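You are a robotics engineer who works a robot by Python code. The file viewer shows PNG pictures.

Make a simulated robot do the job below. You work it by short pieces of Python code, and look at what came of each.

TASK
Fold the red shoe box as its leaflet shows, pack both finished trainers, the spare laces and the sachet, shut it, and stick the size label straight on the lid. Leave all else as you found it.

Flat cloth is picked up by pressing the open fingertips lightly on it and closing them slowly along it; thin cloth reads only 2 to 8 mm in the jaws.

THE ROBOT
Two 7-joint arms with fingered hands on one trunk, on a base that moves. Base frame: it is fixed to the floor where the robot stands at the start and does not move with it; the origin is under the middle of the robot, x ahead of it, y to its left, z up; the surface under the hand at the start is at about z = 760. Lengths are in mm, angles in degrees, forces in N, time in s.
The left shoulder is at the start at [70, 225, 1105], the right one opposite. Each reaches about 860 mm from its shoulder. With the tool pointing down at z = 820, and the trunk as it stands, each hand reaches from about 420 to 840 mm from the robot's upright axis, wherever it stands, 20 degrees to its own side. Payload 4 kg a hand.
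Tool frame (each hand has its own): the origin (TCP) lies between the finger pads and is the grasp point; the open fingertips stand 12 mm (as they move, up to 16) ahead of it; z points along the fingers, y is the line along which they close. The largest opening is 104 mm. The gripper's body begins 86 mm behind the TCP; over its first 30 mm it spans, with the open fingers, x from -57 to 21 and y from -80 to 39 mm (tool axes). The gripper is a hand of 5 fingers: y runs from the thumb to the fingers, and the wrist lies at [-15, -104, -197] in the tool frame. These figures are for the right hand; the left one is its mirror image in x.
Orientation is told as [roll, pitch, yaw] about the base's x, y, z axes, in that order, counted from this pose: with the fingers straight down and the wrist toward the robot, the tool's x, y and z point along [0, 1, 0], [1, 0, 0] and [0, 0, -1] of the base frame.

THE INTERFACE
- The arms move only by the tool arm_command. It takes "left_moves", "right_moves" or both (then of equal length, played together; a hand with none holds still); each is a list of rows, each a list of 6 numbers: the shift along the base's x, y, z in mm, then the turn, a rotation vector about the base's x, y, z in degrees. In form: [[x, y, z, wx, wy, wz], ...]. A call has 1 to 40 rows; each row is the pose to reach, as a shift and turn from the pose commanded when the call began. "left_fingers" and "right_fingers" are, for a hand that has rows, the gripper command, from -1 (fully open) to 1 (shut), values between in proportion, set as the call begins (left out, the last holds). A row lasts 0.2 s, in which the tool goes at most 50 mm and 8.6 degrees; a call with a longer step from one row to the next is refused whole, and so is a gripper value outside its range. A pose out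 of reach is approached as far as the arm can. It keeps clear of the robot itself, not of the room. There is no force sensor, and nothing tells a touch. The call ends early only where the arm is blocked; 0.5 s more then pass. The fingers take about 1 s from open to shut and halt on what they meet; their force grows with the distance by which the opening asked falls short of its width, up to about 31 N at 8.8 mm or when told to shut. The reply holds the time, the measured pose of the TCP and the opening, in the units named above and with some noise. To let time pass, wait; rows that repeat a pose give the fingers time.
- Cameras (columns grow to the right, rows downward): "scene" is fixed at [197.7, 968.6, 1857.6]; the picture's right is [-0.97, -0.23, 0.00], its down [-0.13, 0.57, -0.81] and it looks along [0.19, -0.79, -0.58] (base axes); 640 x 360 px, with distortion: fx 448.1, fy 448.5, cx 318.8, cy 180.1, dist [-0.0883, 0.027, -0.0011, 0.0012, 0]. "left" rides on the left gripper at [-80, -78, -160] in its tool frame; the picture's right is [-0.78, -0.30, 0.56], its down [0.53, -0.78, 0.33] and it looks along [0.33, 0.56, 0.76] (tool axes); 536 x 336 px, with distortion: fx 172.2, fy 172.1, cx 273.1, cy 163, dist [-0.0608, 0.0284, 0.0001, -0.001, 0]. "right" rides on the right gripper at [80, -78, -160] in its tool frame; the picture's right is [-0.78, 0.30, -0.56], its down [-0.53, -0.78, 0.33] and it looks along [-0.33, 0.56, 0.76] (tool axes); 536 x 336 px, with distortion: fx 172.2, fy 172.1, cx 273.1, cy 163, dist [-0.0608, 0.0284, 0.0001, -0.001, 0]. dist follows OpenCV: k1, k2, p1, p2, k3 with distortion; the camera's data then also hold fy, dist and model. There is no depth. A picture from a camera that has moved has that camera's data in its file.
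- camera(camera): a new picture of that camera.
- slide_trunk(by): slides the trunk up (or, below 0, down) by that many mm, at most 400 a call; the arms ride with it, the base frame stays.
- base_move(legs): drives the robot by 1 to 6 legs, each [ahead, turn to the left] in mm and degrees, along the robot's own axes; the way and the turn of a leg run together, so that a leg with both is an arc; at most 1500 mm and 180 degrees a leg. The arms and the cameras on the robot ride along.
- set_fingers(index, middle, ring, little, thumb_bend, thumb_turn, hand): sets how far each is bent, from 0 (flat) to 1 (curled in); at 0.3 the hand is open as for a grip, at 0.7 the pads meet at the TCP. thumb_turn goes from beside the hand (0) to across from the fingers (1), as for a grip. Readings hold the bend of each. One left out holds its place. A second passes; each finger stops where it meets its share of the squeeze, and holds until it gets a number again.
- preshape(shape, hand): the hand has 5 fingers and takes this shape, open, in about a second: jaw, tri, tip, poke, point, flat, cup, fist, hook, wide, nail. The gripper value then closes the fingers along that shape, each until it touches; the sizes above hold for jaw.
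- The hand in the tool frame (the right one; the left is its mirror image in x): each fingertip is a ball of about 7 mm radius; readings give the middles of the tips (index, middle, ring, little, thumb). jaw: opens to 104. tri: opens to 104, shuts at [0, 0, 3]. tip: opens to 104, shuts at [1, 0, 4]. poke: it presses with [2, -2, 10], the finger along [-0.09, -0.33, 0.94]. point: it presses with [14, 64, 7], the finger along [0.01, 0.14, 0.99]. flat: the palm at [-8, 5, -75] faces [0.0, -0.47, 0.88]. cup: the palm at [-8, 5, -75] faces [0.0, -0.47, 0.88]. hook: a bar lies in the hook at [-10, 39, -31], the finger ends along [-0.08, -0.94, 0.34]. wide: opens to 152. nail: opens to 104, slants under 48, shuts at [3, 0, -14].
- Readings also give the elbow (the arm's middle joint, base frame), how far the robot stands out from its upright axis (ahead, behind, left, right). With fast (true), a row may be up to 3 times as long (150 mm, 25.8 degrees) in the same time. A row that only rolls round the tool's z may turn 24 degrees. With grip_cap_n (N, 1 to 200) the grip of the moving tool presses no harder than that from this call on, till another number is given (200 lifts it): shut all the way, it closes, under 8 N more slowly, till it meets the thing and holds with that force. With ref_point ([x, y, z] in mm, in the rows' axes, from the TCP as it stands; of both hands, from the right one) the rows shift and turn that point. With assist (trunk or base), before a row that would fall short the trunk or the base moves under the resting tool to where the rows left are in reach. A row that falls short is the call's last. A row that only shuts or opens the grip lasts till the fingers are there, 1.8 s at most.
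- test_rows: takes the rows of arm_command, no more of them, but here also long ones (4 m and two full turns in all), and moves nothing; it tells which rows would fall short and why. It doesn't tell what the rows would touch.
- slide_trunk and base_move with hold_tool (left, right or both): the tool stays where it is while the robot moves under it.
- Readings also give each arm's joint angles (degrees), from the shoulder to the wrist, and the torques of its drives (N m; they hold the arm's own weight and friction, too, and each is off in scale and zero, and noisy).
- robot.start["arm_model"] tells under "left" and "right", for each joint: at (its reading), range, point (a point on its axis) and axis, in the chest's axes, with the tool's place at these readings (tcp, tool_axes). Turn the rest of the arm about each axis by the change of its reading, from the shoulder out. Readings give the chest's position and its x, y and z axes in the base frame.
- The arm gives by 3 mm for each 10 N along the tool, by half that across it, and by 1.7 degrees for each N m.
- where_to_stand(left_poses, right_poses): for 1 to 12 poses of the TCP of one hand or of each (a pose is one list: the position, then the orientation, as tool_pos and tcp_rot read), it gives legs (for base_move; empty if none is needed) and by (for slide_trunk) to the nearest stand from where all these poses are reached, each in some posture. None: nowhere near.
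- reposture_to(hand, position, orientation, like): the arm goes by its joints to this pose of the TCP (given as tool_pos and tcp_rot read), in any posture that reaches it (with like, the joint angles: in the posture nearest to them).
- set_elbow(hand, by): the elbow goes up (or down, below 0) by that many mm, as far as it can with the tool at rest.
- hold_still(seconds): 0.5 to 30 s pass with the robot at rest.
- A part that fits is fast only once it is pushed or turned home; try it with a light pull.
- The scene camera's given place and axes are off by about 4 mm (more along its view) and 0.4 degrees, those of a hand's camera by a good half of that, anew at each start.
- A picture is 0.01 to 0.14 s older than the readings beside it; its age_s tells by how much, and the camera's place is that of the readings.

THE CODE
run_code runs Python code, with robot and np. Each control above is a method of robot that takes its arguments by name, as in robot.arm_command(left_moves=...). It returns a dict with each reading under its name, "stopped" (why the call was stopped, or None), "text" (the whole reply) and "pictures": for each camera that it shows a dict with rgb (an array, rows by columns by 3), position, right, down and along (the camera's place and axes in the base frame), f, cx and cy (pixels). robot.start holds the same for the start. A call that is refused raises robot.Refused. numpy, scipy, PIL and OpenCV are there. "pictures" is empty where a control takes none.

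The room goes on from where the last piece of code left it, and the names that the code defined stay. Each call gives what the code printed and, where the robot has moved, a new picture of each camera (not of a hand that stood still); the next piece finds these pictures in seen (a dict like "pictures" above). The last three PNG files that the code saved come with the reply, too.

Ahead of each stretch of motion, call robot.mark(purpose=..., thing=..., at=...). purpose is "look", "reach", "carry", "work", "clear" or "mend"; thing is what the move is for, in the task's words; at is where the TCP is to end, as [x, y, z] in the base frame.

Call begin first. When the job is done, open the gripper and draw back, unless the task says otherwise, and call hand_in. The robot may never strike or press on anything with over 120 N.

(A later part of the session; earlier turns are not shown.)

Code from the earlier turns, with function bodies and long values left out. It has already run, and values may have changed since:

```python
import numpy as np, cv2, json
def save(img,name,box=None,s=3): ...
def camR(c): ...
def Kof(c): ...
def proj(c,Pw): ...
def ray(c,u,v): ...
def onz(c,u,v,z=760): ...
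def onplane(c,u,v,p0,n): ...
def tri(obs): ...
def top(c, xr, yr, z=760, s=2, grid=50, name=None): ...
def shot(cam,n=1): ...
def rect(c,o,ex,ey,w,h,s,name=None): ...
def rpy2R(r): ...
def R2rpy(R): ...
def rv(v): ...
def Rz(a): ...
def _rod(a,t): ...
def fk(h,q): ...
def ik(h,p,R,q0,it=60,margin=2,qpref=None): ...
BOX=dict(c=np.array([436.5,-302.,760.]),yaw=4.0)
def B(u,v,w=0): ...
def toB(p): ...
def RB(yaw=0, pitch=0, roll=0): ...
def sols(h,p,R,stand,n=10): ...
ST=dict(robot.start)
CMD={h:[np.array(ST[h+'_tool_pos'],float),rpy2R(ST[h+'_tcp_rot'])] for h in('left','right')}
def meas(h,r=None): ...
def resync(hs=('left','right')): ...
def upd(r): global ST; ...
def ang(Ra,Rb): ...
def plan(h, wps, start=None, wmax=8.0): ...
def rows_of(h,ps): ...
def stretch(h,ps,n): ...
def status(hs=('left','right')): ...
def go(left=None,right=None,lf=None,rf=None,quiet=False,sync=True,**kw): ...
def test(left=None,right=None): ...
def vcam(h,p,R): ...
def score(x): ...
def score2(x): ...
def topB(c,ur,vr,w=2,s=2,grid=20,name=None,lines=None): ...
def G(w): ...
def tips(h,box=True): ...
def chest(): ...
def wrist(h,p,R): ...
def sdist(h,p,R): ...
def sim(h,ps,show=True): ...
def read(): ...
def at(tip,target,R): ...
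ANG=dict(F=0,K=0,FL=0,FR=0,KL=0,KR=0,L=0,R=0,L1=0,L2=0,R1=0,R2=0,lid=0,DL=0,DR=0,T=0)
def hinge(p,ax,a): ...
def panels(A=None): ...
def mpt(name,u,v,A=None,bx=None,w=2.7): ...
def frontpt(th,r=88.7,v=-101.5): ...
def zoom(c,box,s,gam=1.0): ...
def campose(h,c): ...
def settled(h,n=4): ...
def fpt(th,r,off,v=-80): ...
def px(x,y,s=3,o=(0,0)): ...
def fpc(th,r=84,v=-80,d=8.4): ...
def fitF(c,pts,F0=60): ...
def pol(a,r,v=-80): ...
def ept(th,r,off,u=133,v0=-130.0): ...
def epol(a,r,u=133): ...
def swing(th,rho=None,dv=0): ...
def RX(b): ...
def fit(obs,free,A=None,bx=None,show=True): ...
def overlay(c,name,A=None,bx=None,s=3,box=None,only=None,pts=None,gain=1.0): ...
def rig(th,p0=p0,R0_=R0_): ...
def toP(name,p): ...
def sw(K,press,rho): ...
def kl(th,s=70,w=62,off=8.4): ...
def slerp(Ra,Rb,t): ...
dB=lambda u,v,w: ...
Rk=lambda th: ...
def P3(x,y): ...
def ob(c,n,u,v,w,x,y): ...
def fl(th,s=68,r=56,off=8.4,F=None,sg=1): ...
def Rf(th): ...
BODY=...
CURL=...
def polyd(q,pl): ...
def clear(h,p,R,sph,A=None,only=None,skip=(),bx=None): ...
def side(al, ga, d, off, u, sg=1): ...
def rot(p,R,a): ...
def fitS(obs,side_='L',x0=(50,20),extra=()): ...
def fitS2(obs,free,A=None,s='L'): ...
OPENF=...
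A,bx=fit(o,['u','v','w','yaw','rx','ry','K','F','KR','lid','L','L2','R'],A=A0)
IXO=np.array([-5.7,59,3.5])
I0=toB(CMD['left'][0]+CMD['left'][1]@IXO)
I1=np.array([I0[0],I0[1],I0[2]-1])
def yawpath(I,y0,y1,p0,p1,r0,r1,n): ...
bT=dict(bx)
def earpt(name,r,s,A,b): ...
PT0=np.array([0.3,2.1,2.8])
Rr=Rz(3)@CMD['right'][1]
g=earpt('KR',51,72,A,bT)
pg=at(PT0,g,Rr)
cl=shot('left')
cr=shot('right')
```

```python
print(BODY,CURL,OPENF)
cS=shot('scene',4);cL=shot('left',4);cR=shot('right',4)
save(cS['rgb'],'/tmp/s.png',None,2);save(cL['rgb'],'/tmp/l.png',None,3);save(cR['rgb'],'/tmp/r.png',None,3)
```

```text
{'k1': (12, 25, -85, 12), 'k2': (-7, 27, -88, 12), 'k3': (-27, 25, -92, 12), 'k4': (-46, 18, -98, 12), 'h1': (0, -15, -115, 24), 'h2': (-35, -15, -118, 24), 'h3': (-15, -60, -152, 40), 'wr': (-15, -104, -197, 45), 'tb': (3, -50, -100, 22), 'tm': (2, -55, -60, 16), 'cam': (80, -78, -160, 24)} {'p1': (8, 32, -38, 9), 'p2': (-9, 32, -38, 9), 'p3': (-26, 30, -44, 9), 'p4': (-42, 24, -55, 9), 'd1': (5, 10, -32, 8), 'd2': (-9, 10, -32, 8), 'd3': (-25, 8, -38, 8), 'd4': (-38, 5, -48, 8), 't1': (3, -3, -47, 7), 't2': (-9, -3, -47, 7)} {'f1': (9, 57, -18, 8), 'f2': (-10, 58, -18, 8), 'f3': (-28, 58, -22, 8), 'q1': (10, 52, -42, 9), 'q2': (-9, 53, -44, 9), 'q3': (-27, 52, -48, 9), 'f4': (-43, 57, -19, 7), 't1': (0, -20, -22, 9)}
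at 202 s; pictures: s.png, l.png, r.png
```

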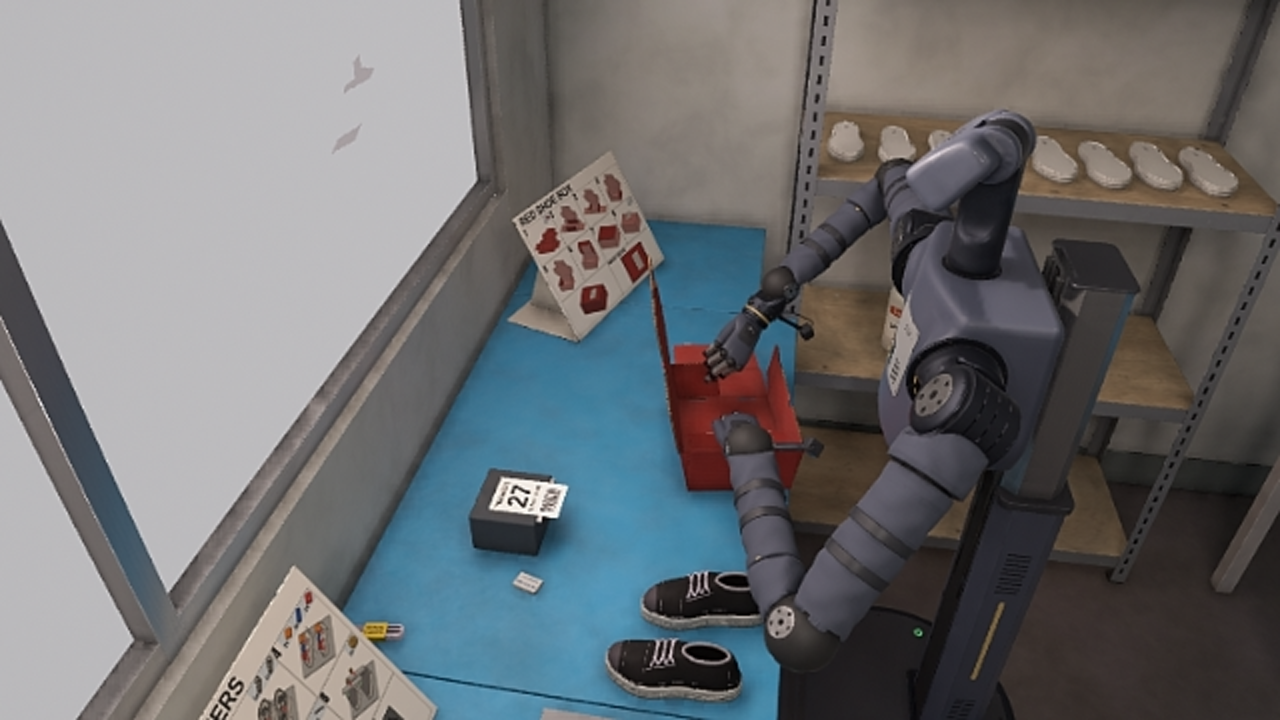

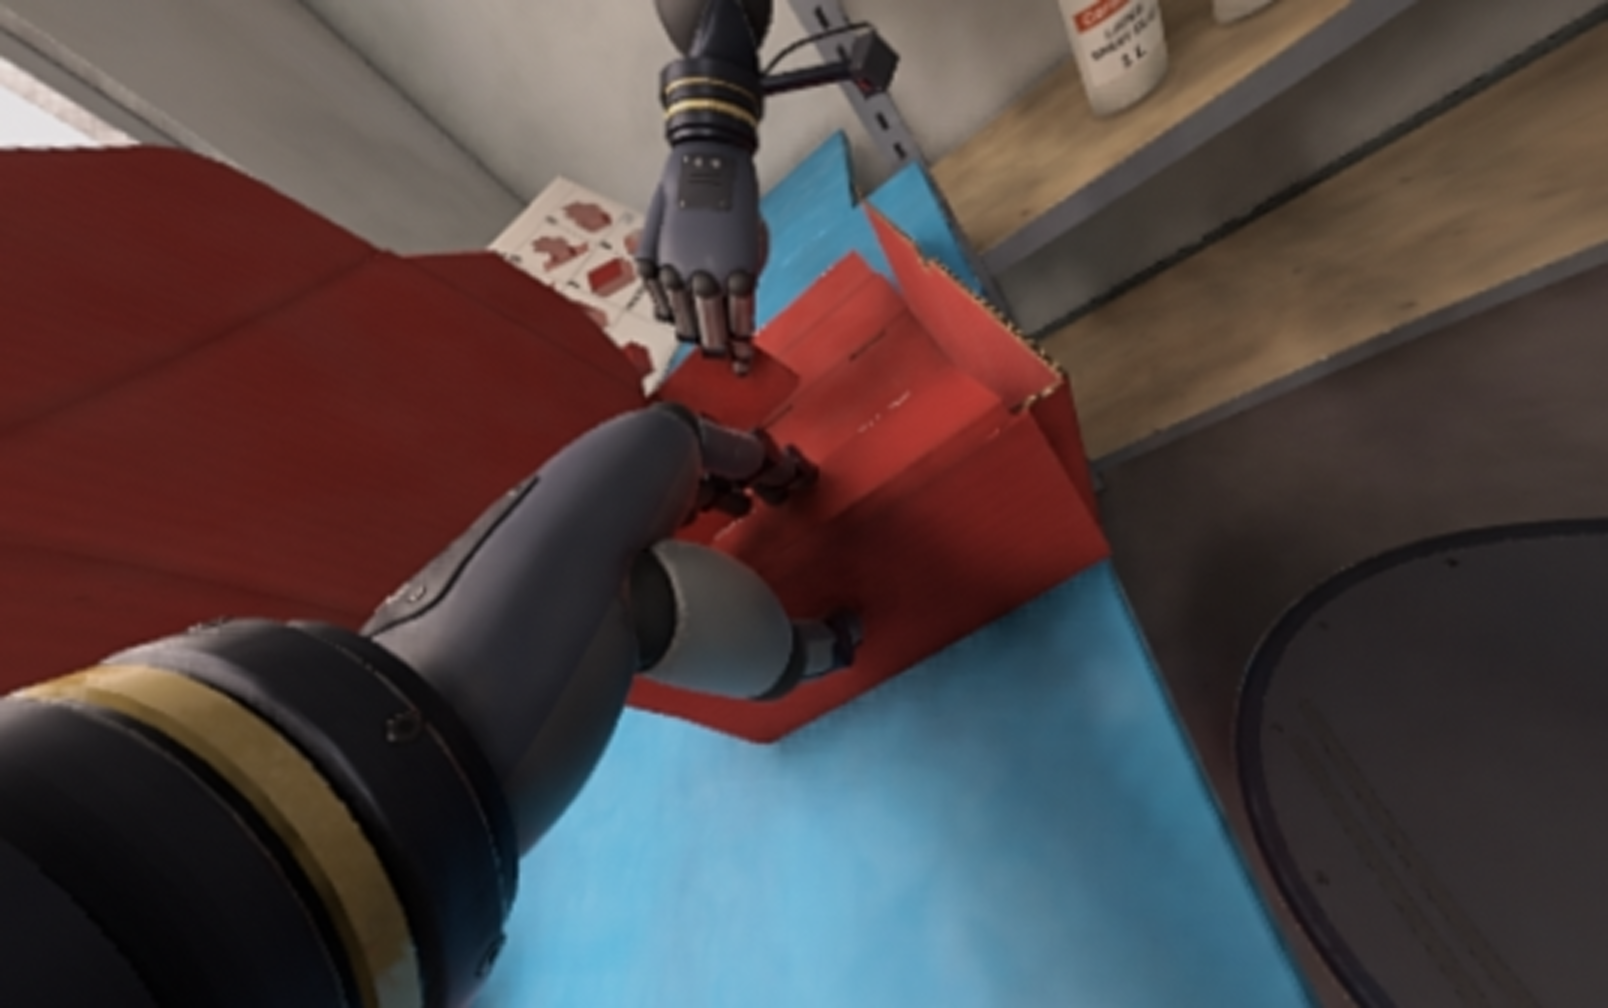

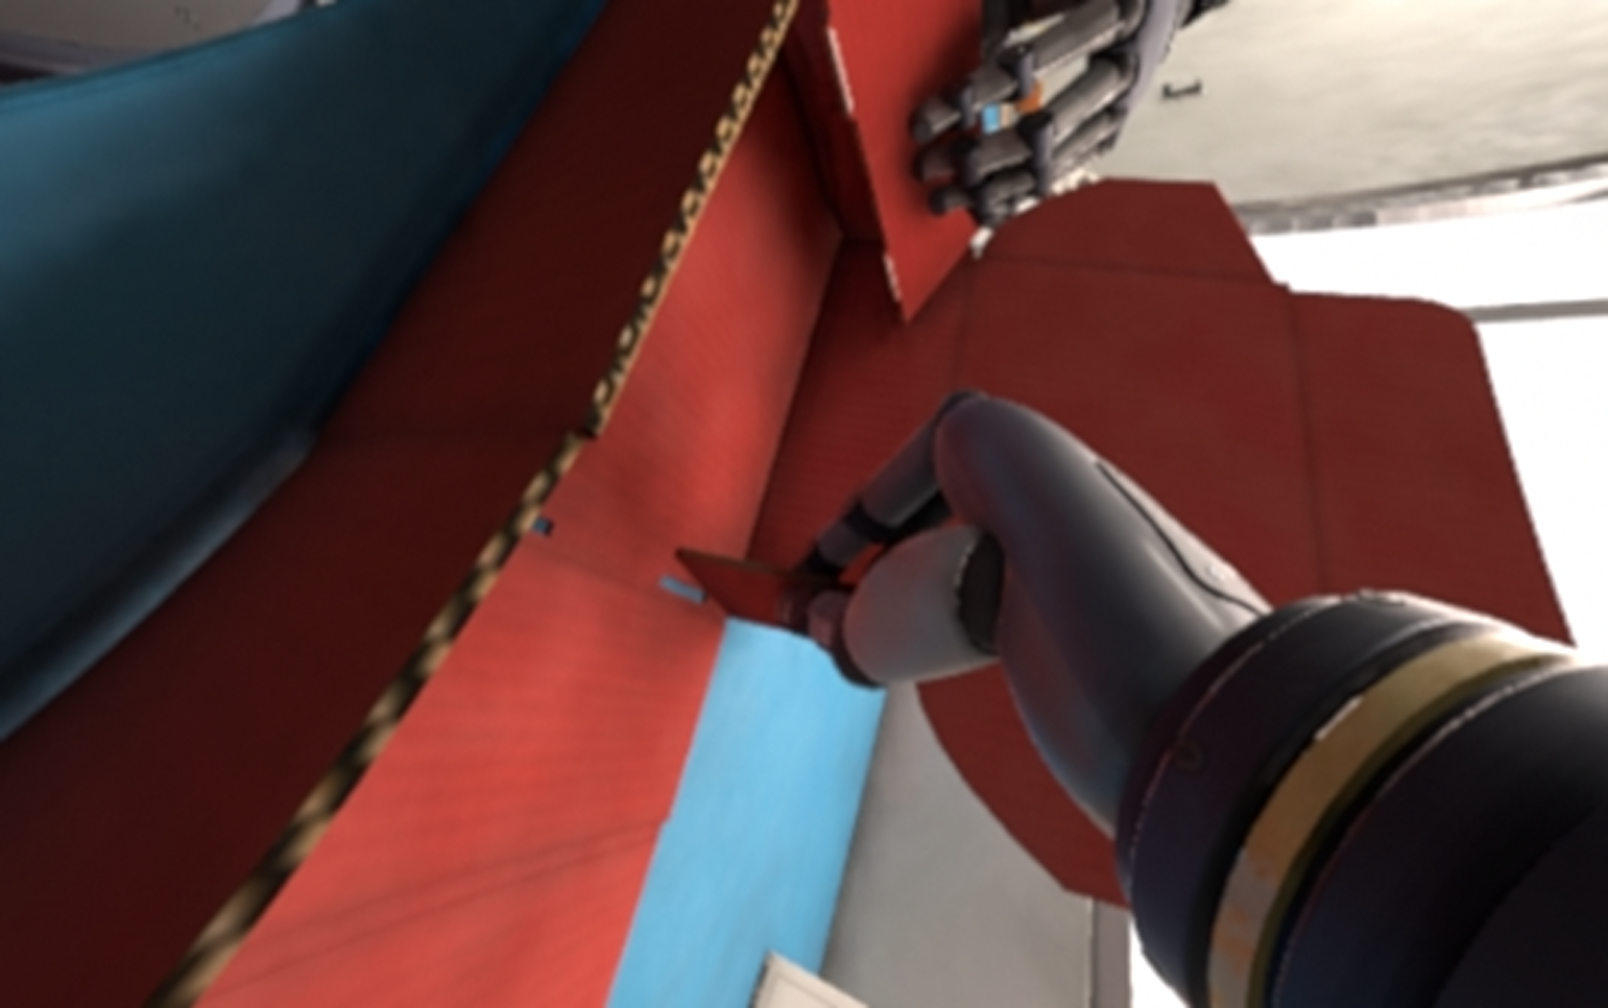

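```python
overlay(cL,'/tmp/l.png',gain=1.3);overlay(cR,'/tmp/r.png',gain=1.2)
print(tips('left'),tips('right'))
print(ST['left_fingertips'])
print([k for k in ST.keys()])
print(bT)
c0,y0=BOX['c'].copy(),BOX['yaw']
c1,y1=np.array([385,-315,760.]),2
def carry(p,R,k,c0=c0,y0=y0,c1=c1,y1=y1):
    a=(y1-y0)*k;return (c0+(c1-c0)*k+Rz(a)@(p-c0),Rz(a)@R)
def swingK(p,R,a):
    ax=dB(0,-1,0);P=B(92,0,1.4);Q=rv(ax*a);return P+Q@(p-P),Q@R
Lp=[carry(CMD['left'][0],CMD['left'][1],k) for k in np.linspace(0,1,6)[1:]]
Rp=[carry(*swingK(*CMD['right'],8*k),k) for k in np.linspace(0,1,6)[1:]]
print(toB(swingK(*CMD['right'],8)[0]),toB(CMD['right'][0]))
sim('left',Lp);sim('right',Rp);test(Lp,Rp)
```

```text
[[-12.9  76.5  82.4]
 [  4.4  73.4  81.9]
 [ 23.2  71.4  86.7]
 [ 37.5  78.9 104.1]
 [ -3.1 142.8  63.3]] [[  28.7 -115.    63. ]
 [   0.7 -111.5  113.1]
 [   6.3 -116.3  129.7]
 [  10.3 -118.6  141.9]
 [  27.2 -126.4   64. ]]
[[-7.6, 54.9, 3.5], [9.8, 57.2, 4.6], [28.6, 59.8, 0.4], [42.7, 57.0, -18.5], [-0.1, -14.3, 3.2]]
['stopped', 'text', 'time_s', 'left_tool_pos', 'left_tcp_rot', 'left_gripper_width', 'left_shape', 'left_bend', 'left_fingertips', 'left_joint angles', 'left_joint torques', 'left_elbow', 'right_tool_pos', 'right_tcp_rot', 'right_gripper_width', 'right_shape', 'right_bend', 'right_fingertips', 'right_joint angles', 'right_joint torques', 'right_elbow', 'trunk travel left (down, up)', 'robot x, y, heading', 'stands out', 'chest position', 'chest axes', 'pictures', 'arm_model', "right joints allow a turn about the tool's z of", "left joints allow a turn about the tool's z of", 'taken']
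{'c': array([ 326.08295365, -321.86695734,  763.09836682]), 'yaw': np.float64(15.49004573467539), 'rx': np.float64(0.8428861803564585), 'ry': np.float64(0.3719975360661442)}
[  20.51875475 -117.89899188   57.14138861] [  28.97210722 -117.89899188   66.54718381]
(360, 0, [39, 35, -71, 119, 59, -45, -13], [172, 248, 966])
(380, 0, [43, 35, -72, 115, 67, -44, -20], [186, 247, 976])
(400, 0, [46, 34, -72, 110, 75, -44, -28], [198, 243, 984])
(421, 0, [48, 32, -72, 105, 83, -46, -36], [208, 237, 989])
(443, 0, [49, 30, -71, 100, 89, -48, -44], [218, 228, 992])
(443, 0, [49, 30, -71, 100, 89, -48, -44], [218, 228, 992])
(336, 0, [4, 86, -43, 124, 56, -8, -50], [74, -713, 1141])
(335, 0, [-7, 83, -33, 124, 36, -9, -32], [68, -713, 1129])
(334, 0, [-15, 80, -24, 124, 26, -11, -24], [58, -710, 1111])
(333, 0, [-19, 76, -19, 125, 21, -14, -22], [46, -706, 1090])
(333, 0, [-21, 71, -16, 125, 18, -17, -21], [35, -699, 1067])
(333, 0, [-21, 71, -16, 125, 18, -17, -21], [35, -699, 1067])
every row is in reach
left fingertips at the last pose, as now bent (base frame): [[370.0, -237.0, 840.0], [387.0, -240.0, 840.0], [405.0, -242.0, 846.0], [420.0, -233.0, 863.0], [378.0, -171.0, 822.0]]
right fingertips at the last pose, as now bent (base frame): [[411.0, -430.0, 814.0], [375.0, -428.0, 861.0], [379.0, -433.0, 878.0], [382.0, -435.0, 889.0], [409.0, -441.0, 815.0]]
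at 202 s; pictures: scene, l.png, r.png
```

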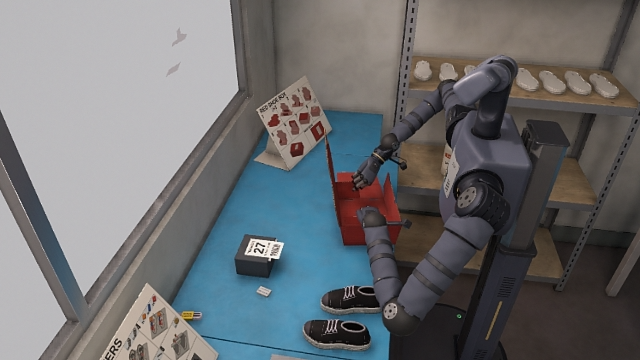

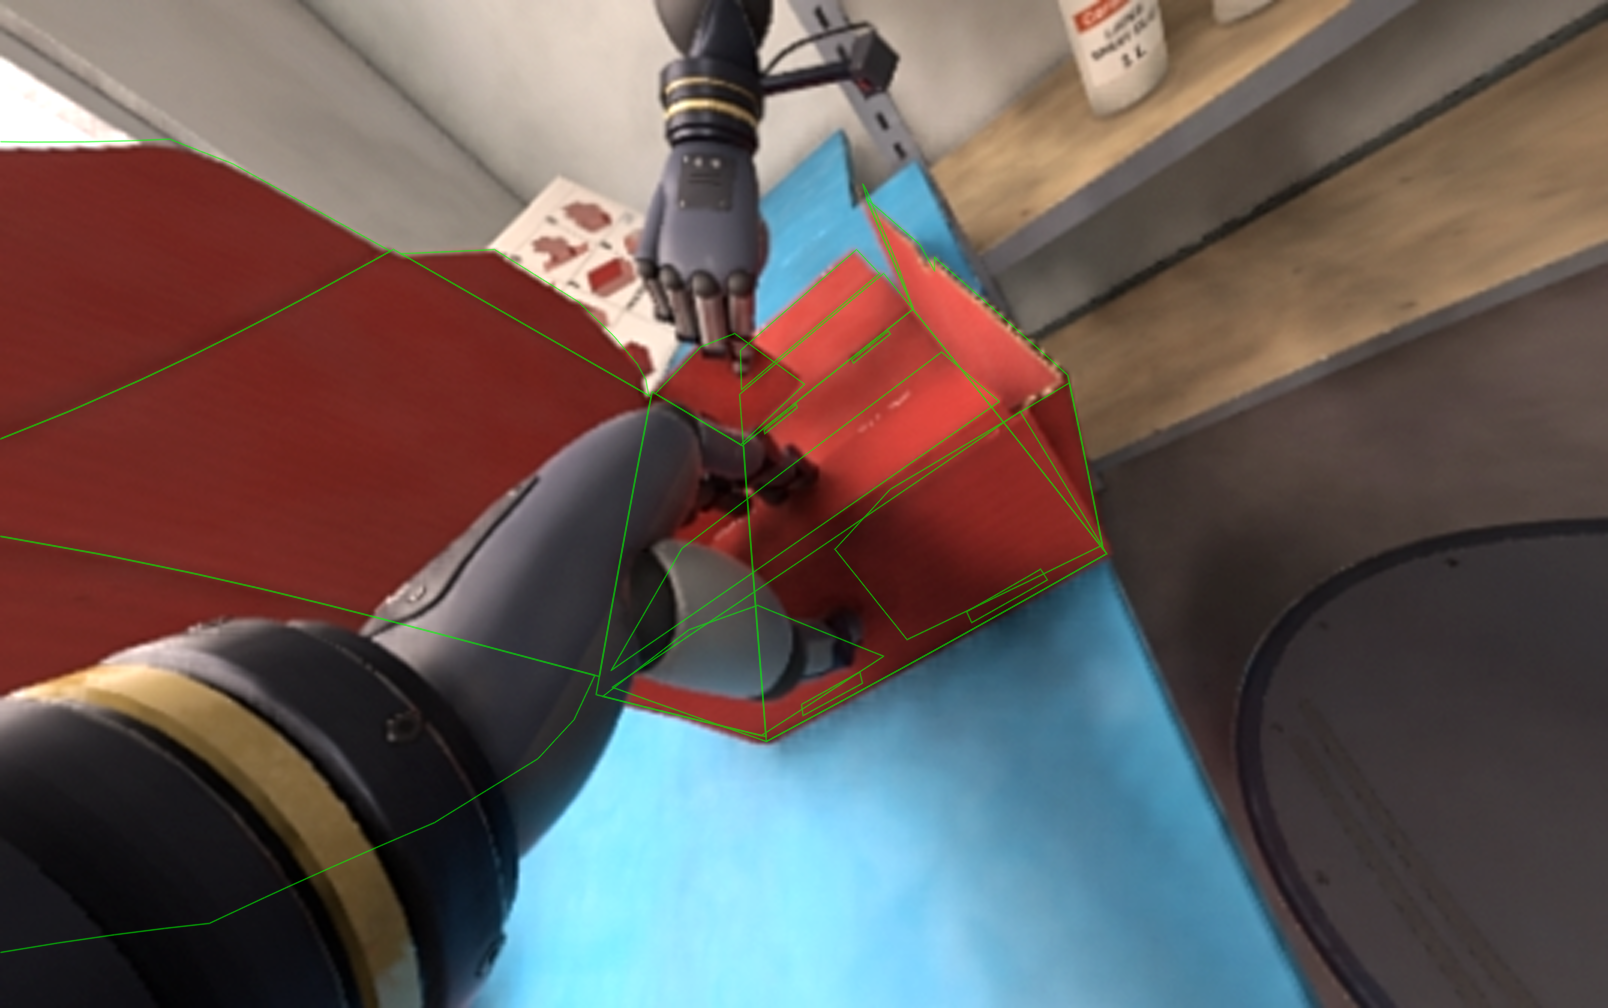

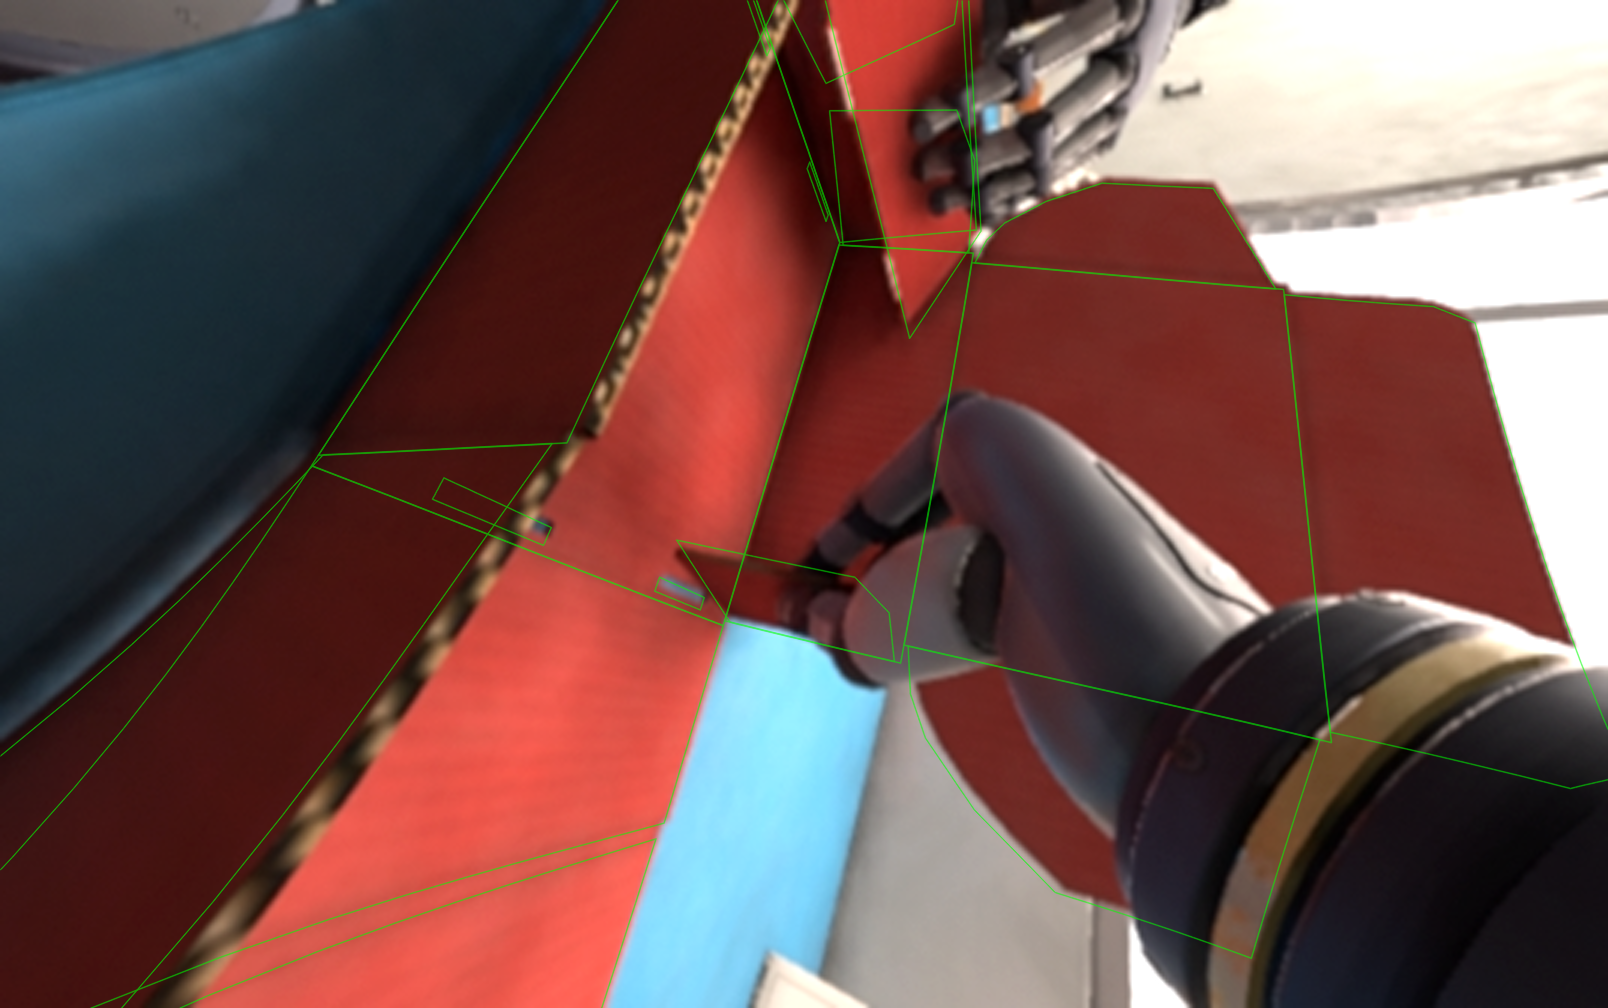

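```python
pr,Rr=CMD['right']
for nm,(p,R) in dict(now=(pr,Rr),tr=(pr+dB(-8.4,0,-9.4),Rr),sw=swingK(pr,Rr,8)).items():
    print(nm,toB(p+R@np.array([80,-78,-160.])).round(),clear('right',p,R,BODY,{'K':89 if nm!='now' else 81}))
# left hand after yaw, in the new box place
old=dict(BOX);BOX.update(c=c1,yaw=y1)
I=np.array([-11,74,78.])
yp=yawpath(I,-92,-30,16,8,0,12,8)
for p,R in yp[::2]+[yp[-1]]:
    t=toB(p+np.array([[-7.6,54.9,3.5],[9.8,57.2,4.6],[28.6,59.8,0.4],[42.7,57,-18.5],[0,-50,3]])@R.T).round()
    print(t.tolist(),wrist('left',p,R).round(),clear('left',p,R,BODY,{'K':89,'F':85}))
sim('left',Lp+yp)
test(Lp+yp,[Rp[-1]])
BOX.update(old)
```

```text
now [-149. -151.  139.] (40, 'cam', 'FR')
tr [-158. -151.  130.] (38, 'cam', 'FR')
sw [-166. -151.  104.] (32, 'cam', 'FR')
[[-13.0, 78.0, 77.0], [4.0, 77.0, 77.0], [23.0, 78.0, 82.0], [36.0, 87.0, 100.0], [-16.0, 179.0, 50.0]] [358. -31. 990.] (44, 'k1', 'L2')
[[-14.0, 77.0, 77.0], [3.0, 81.0, 78.0], [20.0, 87.0, 84.0], [30.0, 98.0, 103.0], [-44.0, 175.0, 54.0]] [295. -52. 998.] (42, 'tm', 'L')
[[-15.0, 76.0, 77.0], [0.0, 85.0, 79.0], [16.0, 95.0, 86.0], [21.0, 107.0, 105.0], [-71.0, 163.0, 58.0]] [ 243.  -90. 1005.] (27, 'tm', 'L')
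[[-15.0, 75.0, 77.0], [-3.0, 87.0, 79.0], [9.0, 101.0, 87.0], [10.0, 113.0, 108.0], [-93.0, 144.0, 62.0]] [ 205. -142. 1011.] (18, 'tm', 'F')
[[-15.0, 74.0, 77.0], [-5.0, 88.0, 80.0], [5.0, 103.0, 88.0], [5.0, 114.0, 109.0], [-102.0, 133.0, 64.0]] [ 194. -171. 1014.] (21, 'tm', 'F')
(360, 0, [39, 35, -71, 119, 59, -45, -13], [172, 248, 966])
(380, 0, [43, 35, -72, 115, 67, -44, -20], [186, 247, 976])
(400, 0, [46, 34, -72, 110, 75, -44, -28], [198, 243, 984])
(421, 0, [48, 32, -72, 105, 83, -46, -36], [208, 237, 989])
(443, 0, [49, 30, -71, 100, 89, -48, -44], [218, 228, 992])
(414, 0, [49, 33, -74, 107, 75, -42, -27], [209, 241, 993])
(386, 0, [46, 34, -74, 113, 56, -43, -8], [198, 244, 985])
(363, 0, [41, 33, -72, 118, 39, -49, 7], [184, 237, 967])
(345, 0, [37, 30, -70, 122, 26, -57, 18], [173, 222, 946])
(333, 0, [33, 26, -70, 125, 14, -67, 26], [164, 200, 927])
(329, 0, [30, 21, -71, 125, 5, -77, 32], [158, 173, 910])
(333, 0, [28, 16, -72, 125, -3, -86, 36], [154, 143, 897])
(344, 0, [27, 10, -74, 122, -10, -95, 40], [152, 110, 889])
(344, 0, [27, 10, -74, 122, -10, -95, 40], [152, 110, 889])
every row is in reach
left fingertips at the last pose, as now bent (base frame): [[367.0, -240.0, 838.0], [377.0, -227.0, 841.0], [386.0, -213.0, 850.0], [386.0, -200.0, 871.0], [310.0, -202.0, 831.0]]
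right fingertips at the last pose, as now bent (base frame): [[411.0, -430.0, 814.0], [375.0, -428.0, 861.0], [379.0, -433.0, 878.0], [382.0, -435.0, 889.0], [409.0, -441.0, 815.0]]
at 202 s; pictures: scene
```

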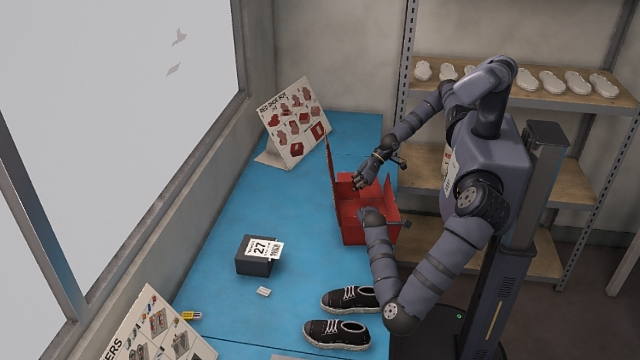

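```python
robot.mark(purpose='carry',thing='red shoe box',at=[377,-185,827])
ks=np.linspace(0,1,7)[1:]
Lp=[carry(CMD['left'][0]+np.array([0,0,-2*k]),CMD['left'][1],k) for k in ks]
Rp=[carry(pr+dB(-8.4,0,-9.4)*k,Rr,k) for k in ks]
ok=go(Lp,Rp,quiet=True)
BOX.update(c=c1.copy(),yaw=y1);ANG['K']=89
status();print(tips('left'),tips('right')[[0,4]])
cL=shot('left',3);cR=shot('right',3)
overlay(cL,'/tmp/l.png',gain=1.3);overlay(cR,'/tmp/r.png',gain=1.2)
```

```text
left box [ -3.3 130.   67.8] pos [ 377.2 -185.2  827.8] rpy [-0.2, -16.4, -90.0] err [ 0.1 -1.5  1.7] 0.4 w 58.6 q [48, 30, -70, 99, 89, -49, -45] elb [214, 227, 989]
right box [  21.7 -115.3   58.7] pos [ 410.7 -429.5  818.7] rpy [-40.2, 0.6, 77.5] err [1.1 2.6 1.6] 0.4 w 0.0 q [-2, 78, -34, 124, 31, -20, -22] elb [72, -706, 1100]
[[-11.1  72.5  82.7]
 [  5.4  71.1  81.1]
 [ 23.3  71.5  84.2]
 [ 37.7  79.  101.5]
 [ -2.6 142.2  62. ]] [[  22.2 -114.7   55.5]
 [  20.6 -124.3   57.6]]
at 204 s; pictures: scene, right, left, l.png, r.png
```

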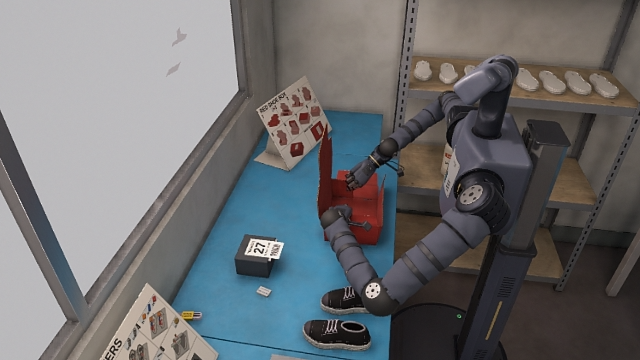

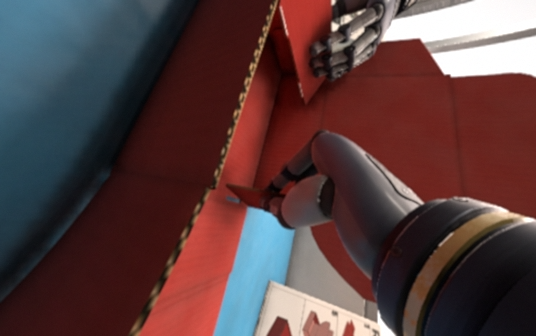

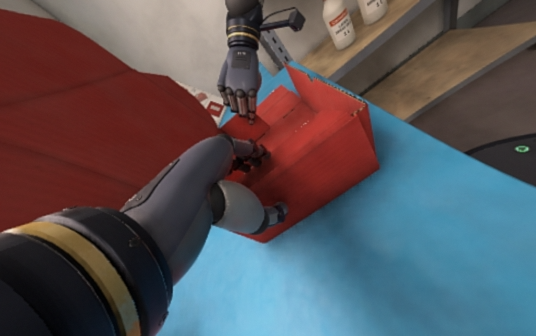

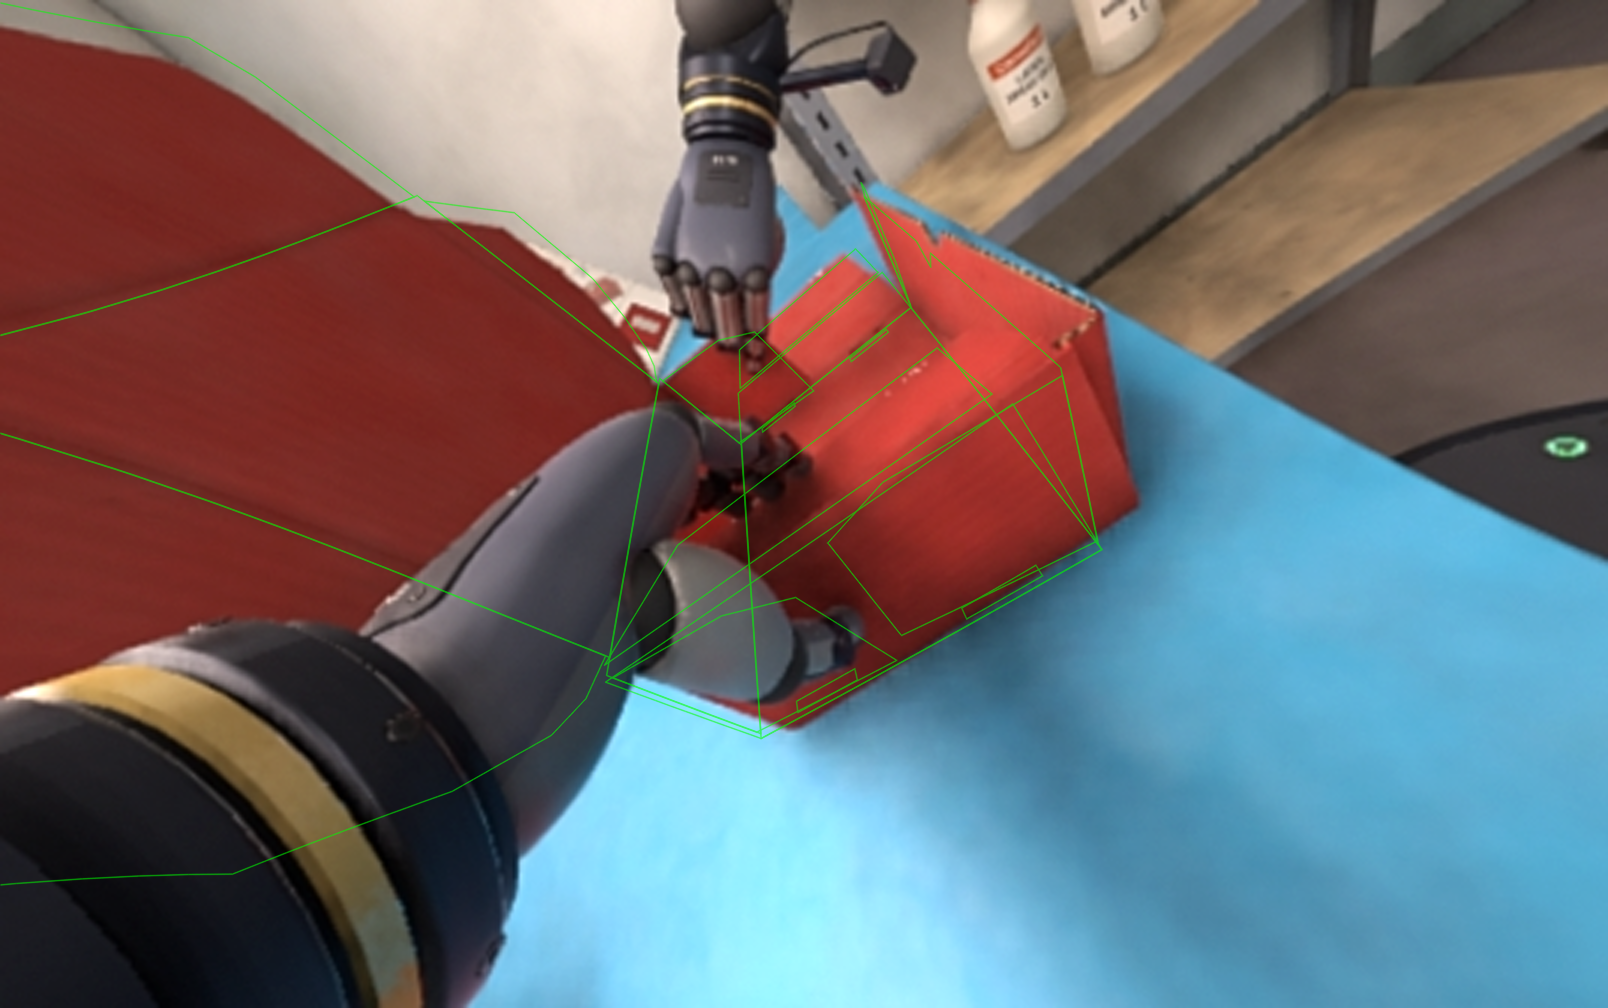

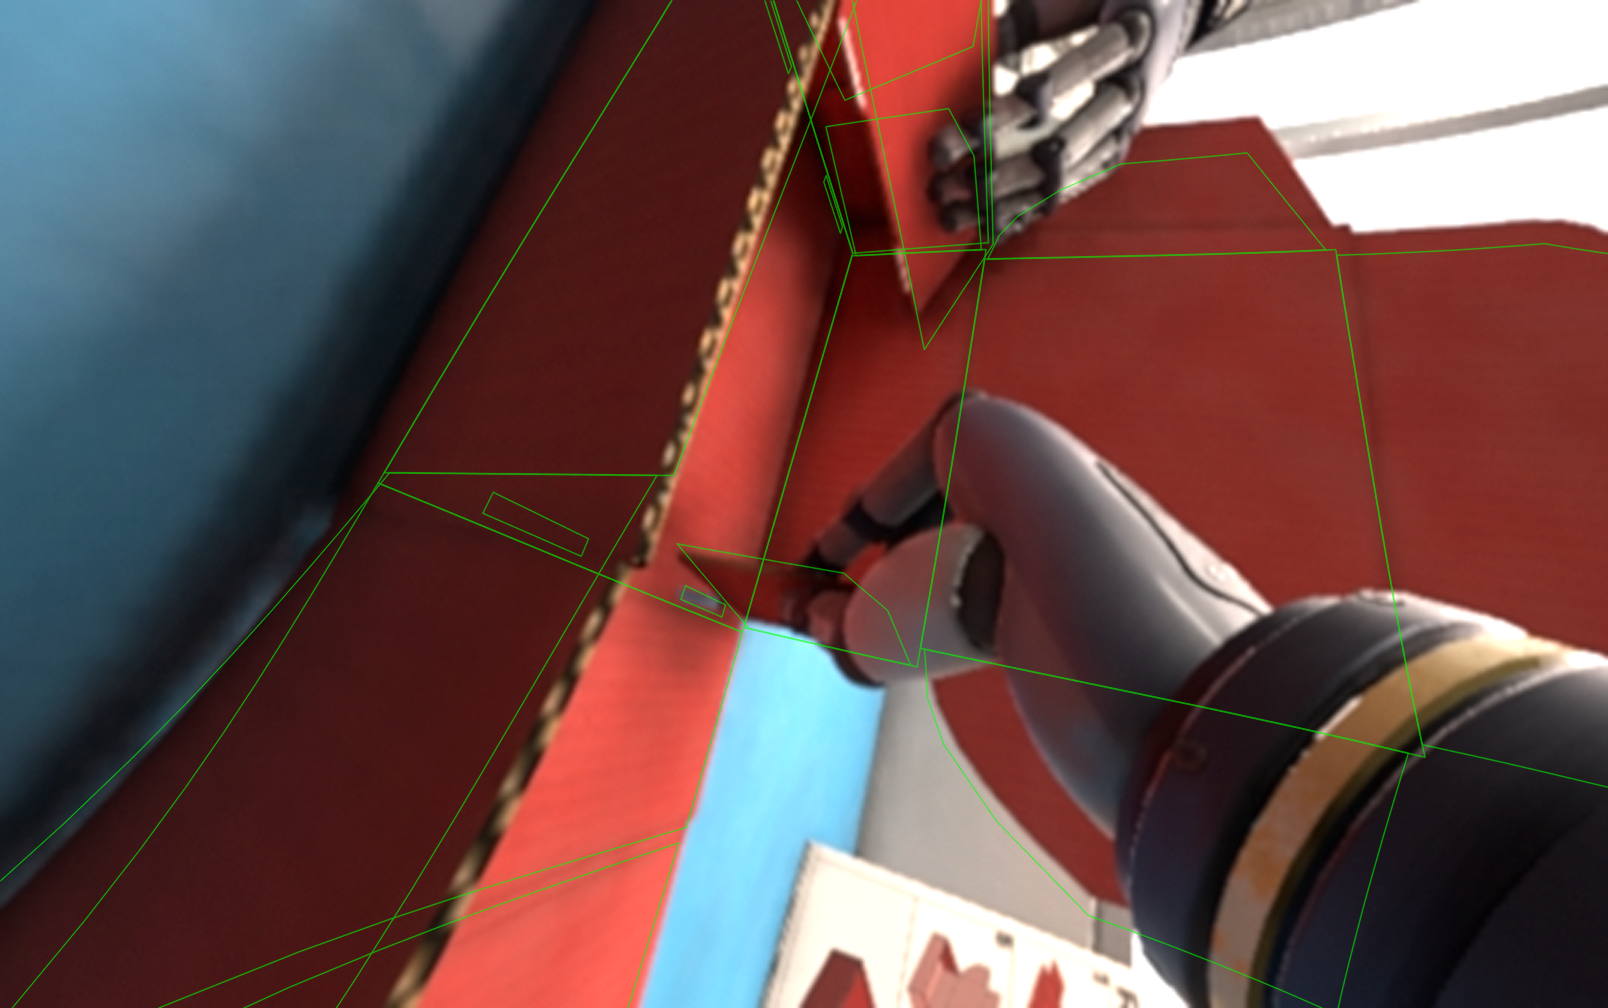

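```python
obs=[ob(cL,'base',-92,133,0,1139,503),ob(cL,'base',92,133,0,797,730),ob(cL,'F',-183,130.5,1.4,1102,315),ob(cL,'L',-92,225,1.4,1066,346),
ob(cL,'R2',-86,-322,2.7,849,257),ob(cL,'K',183,-122,2.7,662,386),
ob(cR,'base',92,-133,2.7,745,622),ob(cR,'base',92,131,2.7,847,221),ob(cR,'R',92,-225,2.7,692,822),ob(cR,'F',-183,-130.5,1.4,636,566),ob(cR,'lid',362,122,2.7,1334,228),ob(cR,'L2',86,322,1.4,915,315)]
A1,b1=fit(obs,['u','v','w','yaw','rx','ry','F','K','L','L2','R'])
overlay(cL,'/tmp/l.png',A1,b1,gain=1.3);overlay(cR,'/tmp/r.png',A1,b1,gain=1.2)
```

```text
{'u': -12.4, 'v': -4.0, 'w': -1.3, 'yaw': 4.4, 'rx': -0.2, 'ry': -0.2, 'F': 81.0, 'K': 85.4, 'L': 87.5, 'L2': 59.2, 'R': -1.3} c [ 372.8 -319.4  758.7] yaw 6.4 res [-0.1  0.5  0.7 -1.2 -0.6 -0.9  1.4  0.2 -1.  -0.2 -1.4  0.3 -0.5  0.9
 -1.   1.4 -0.  -1.9  0.1 -0.5  1.   0.6 -0.7  1.9]
at 204 s; pictures: l.png, r.png
```

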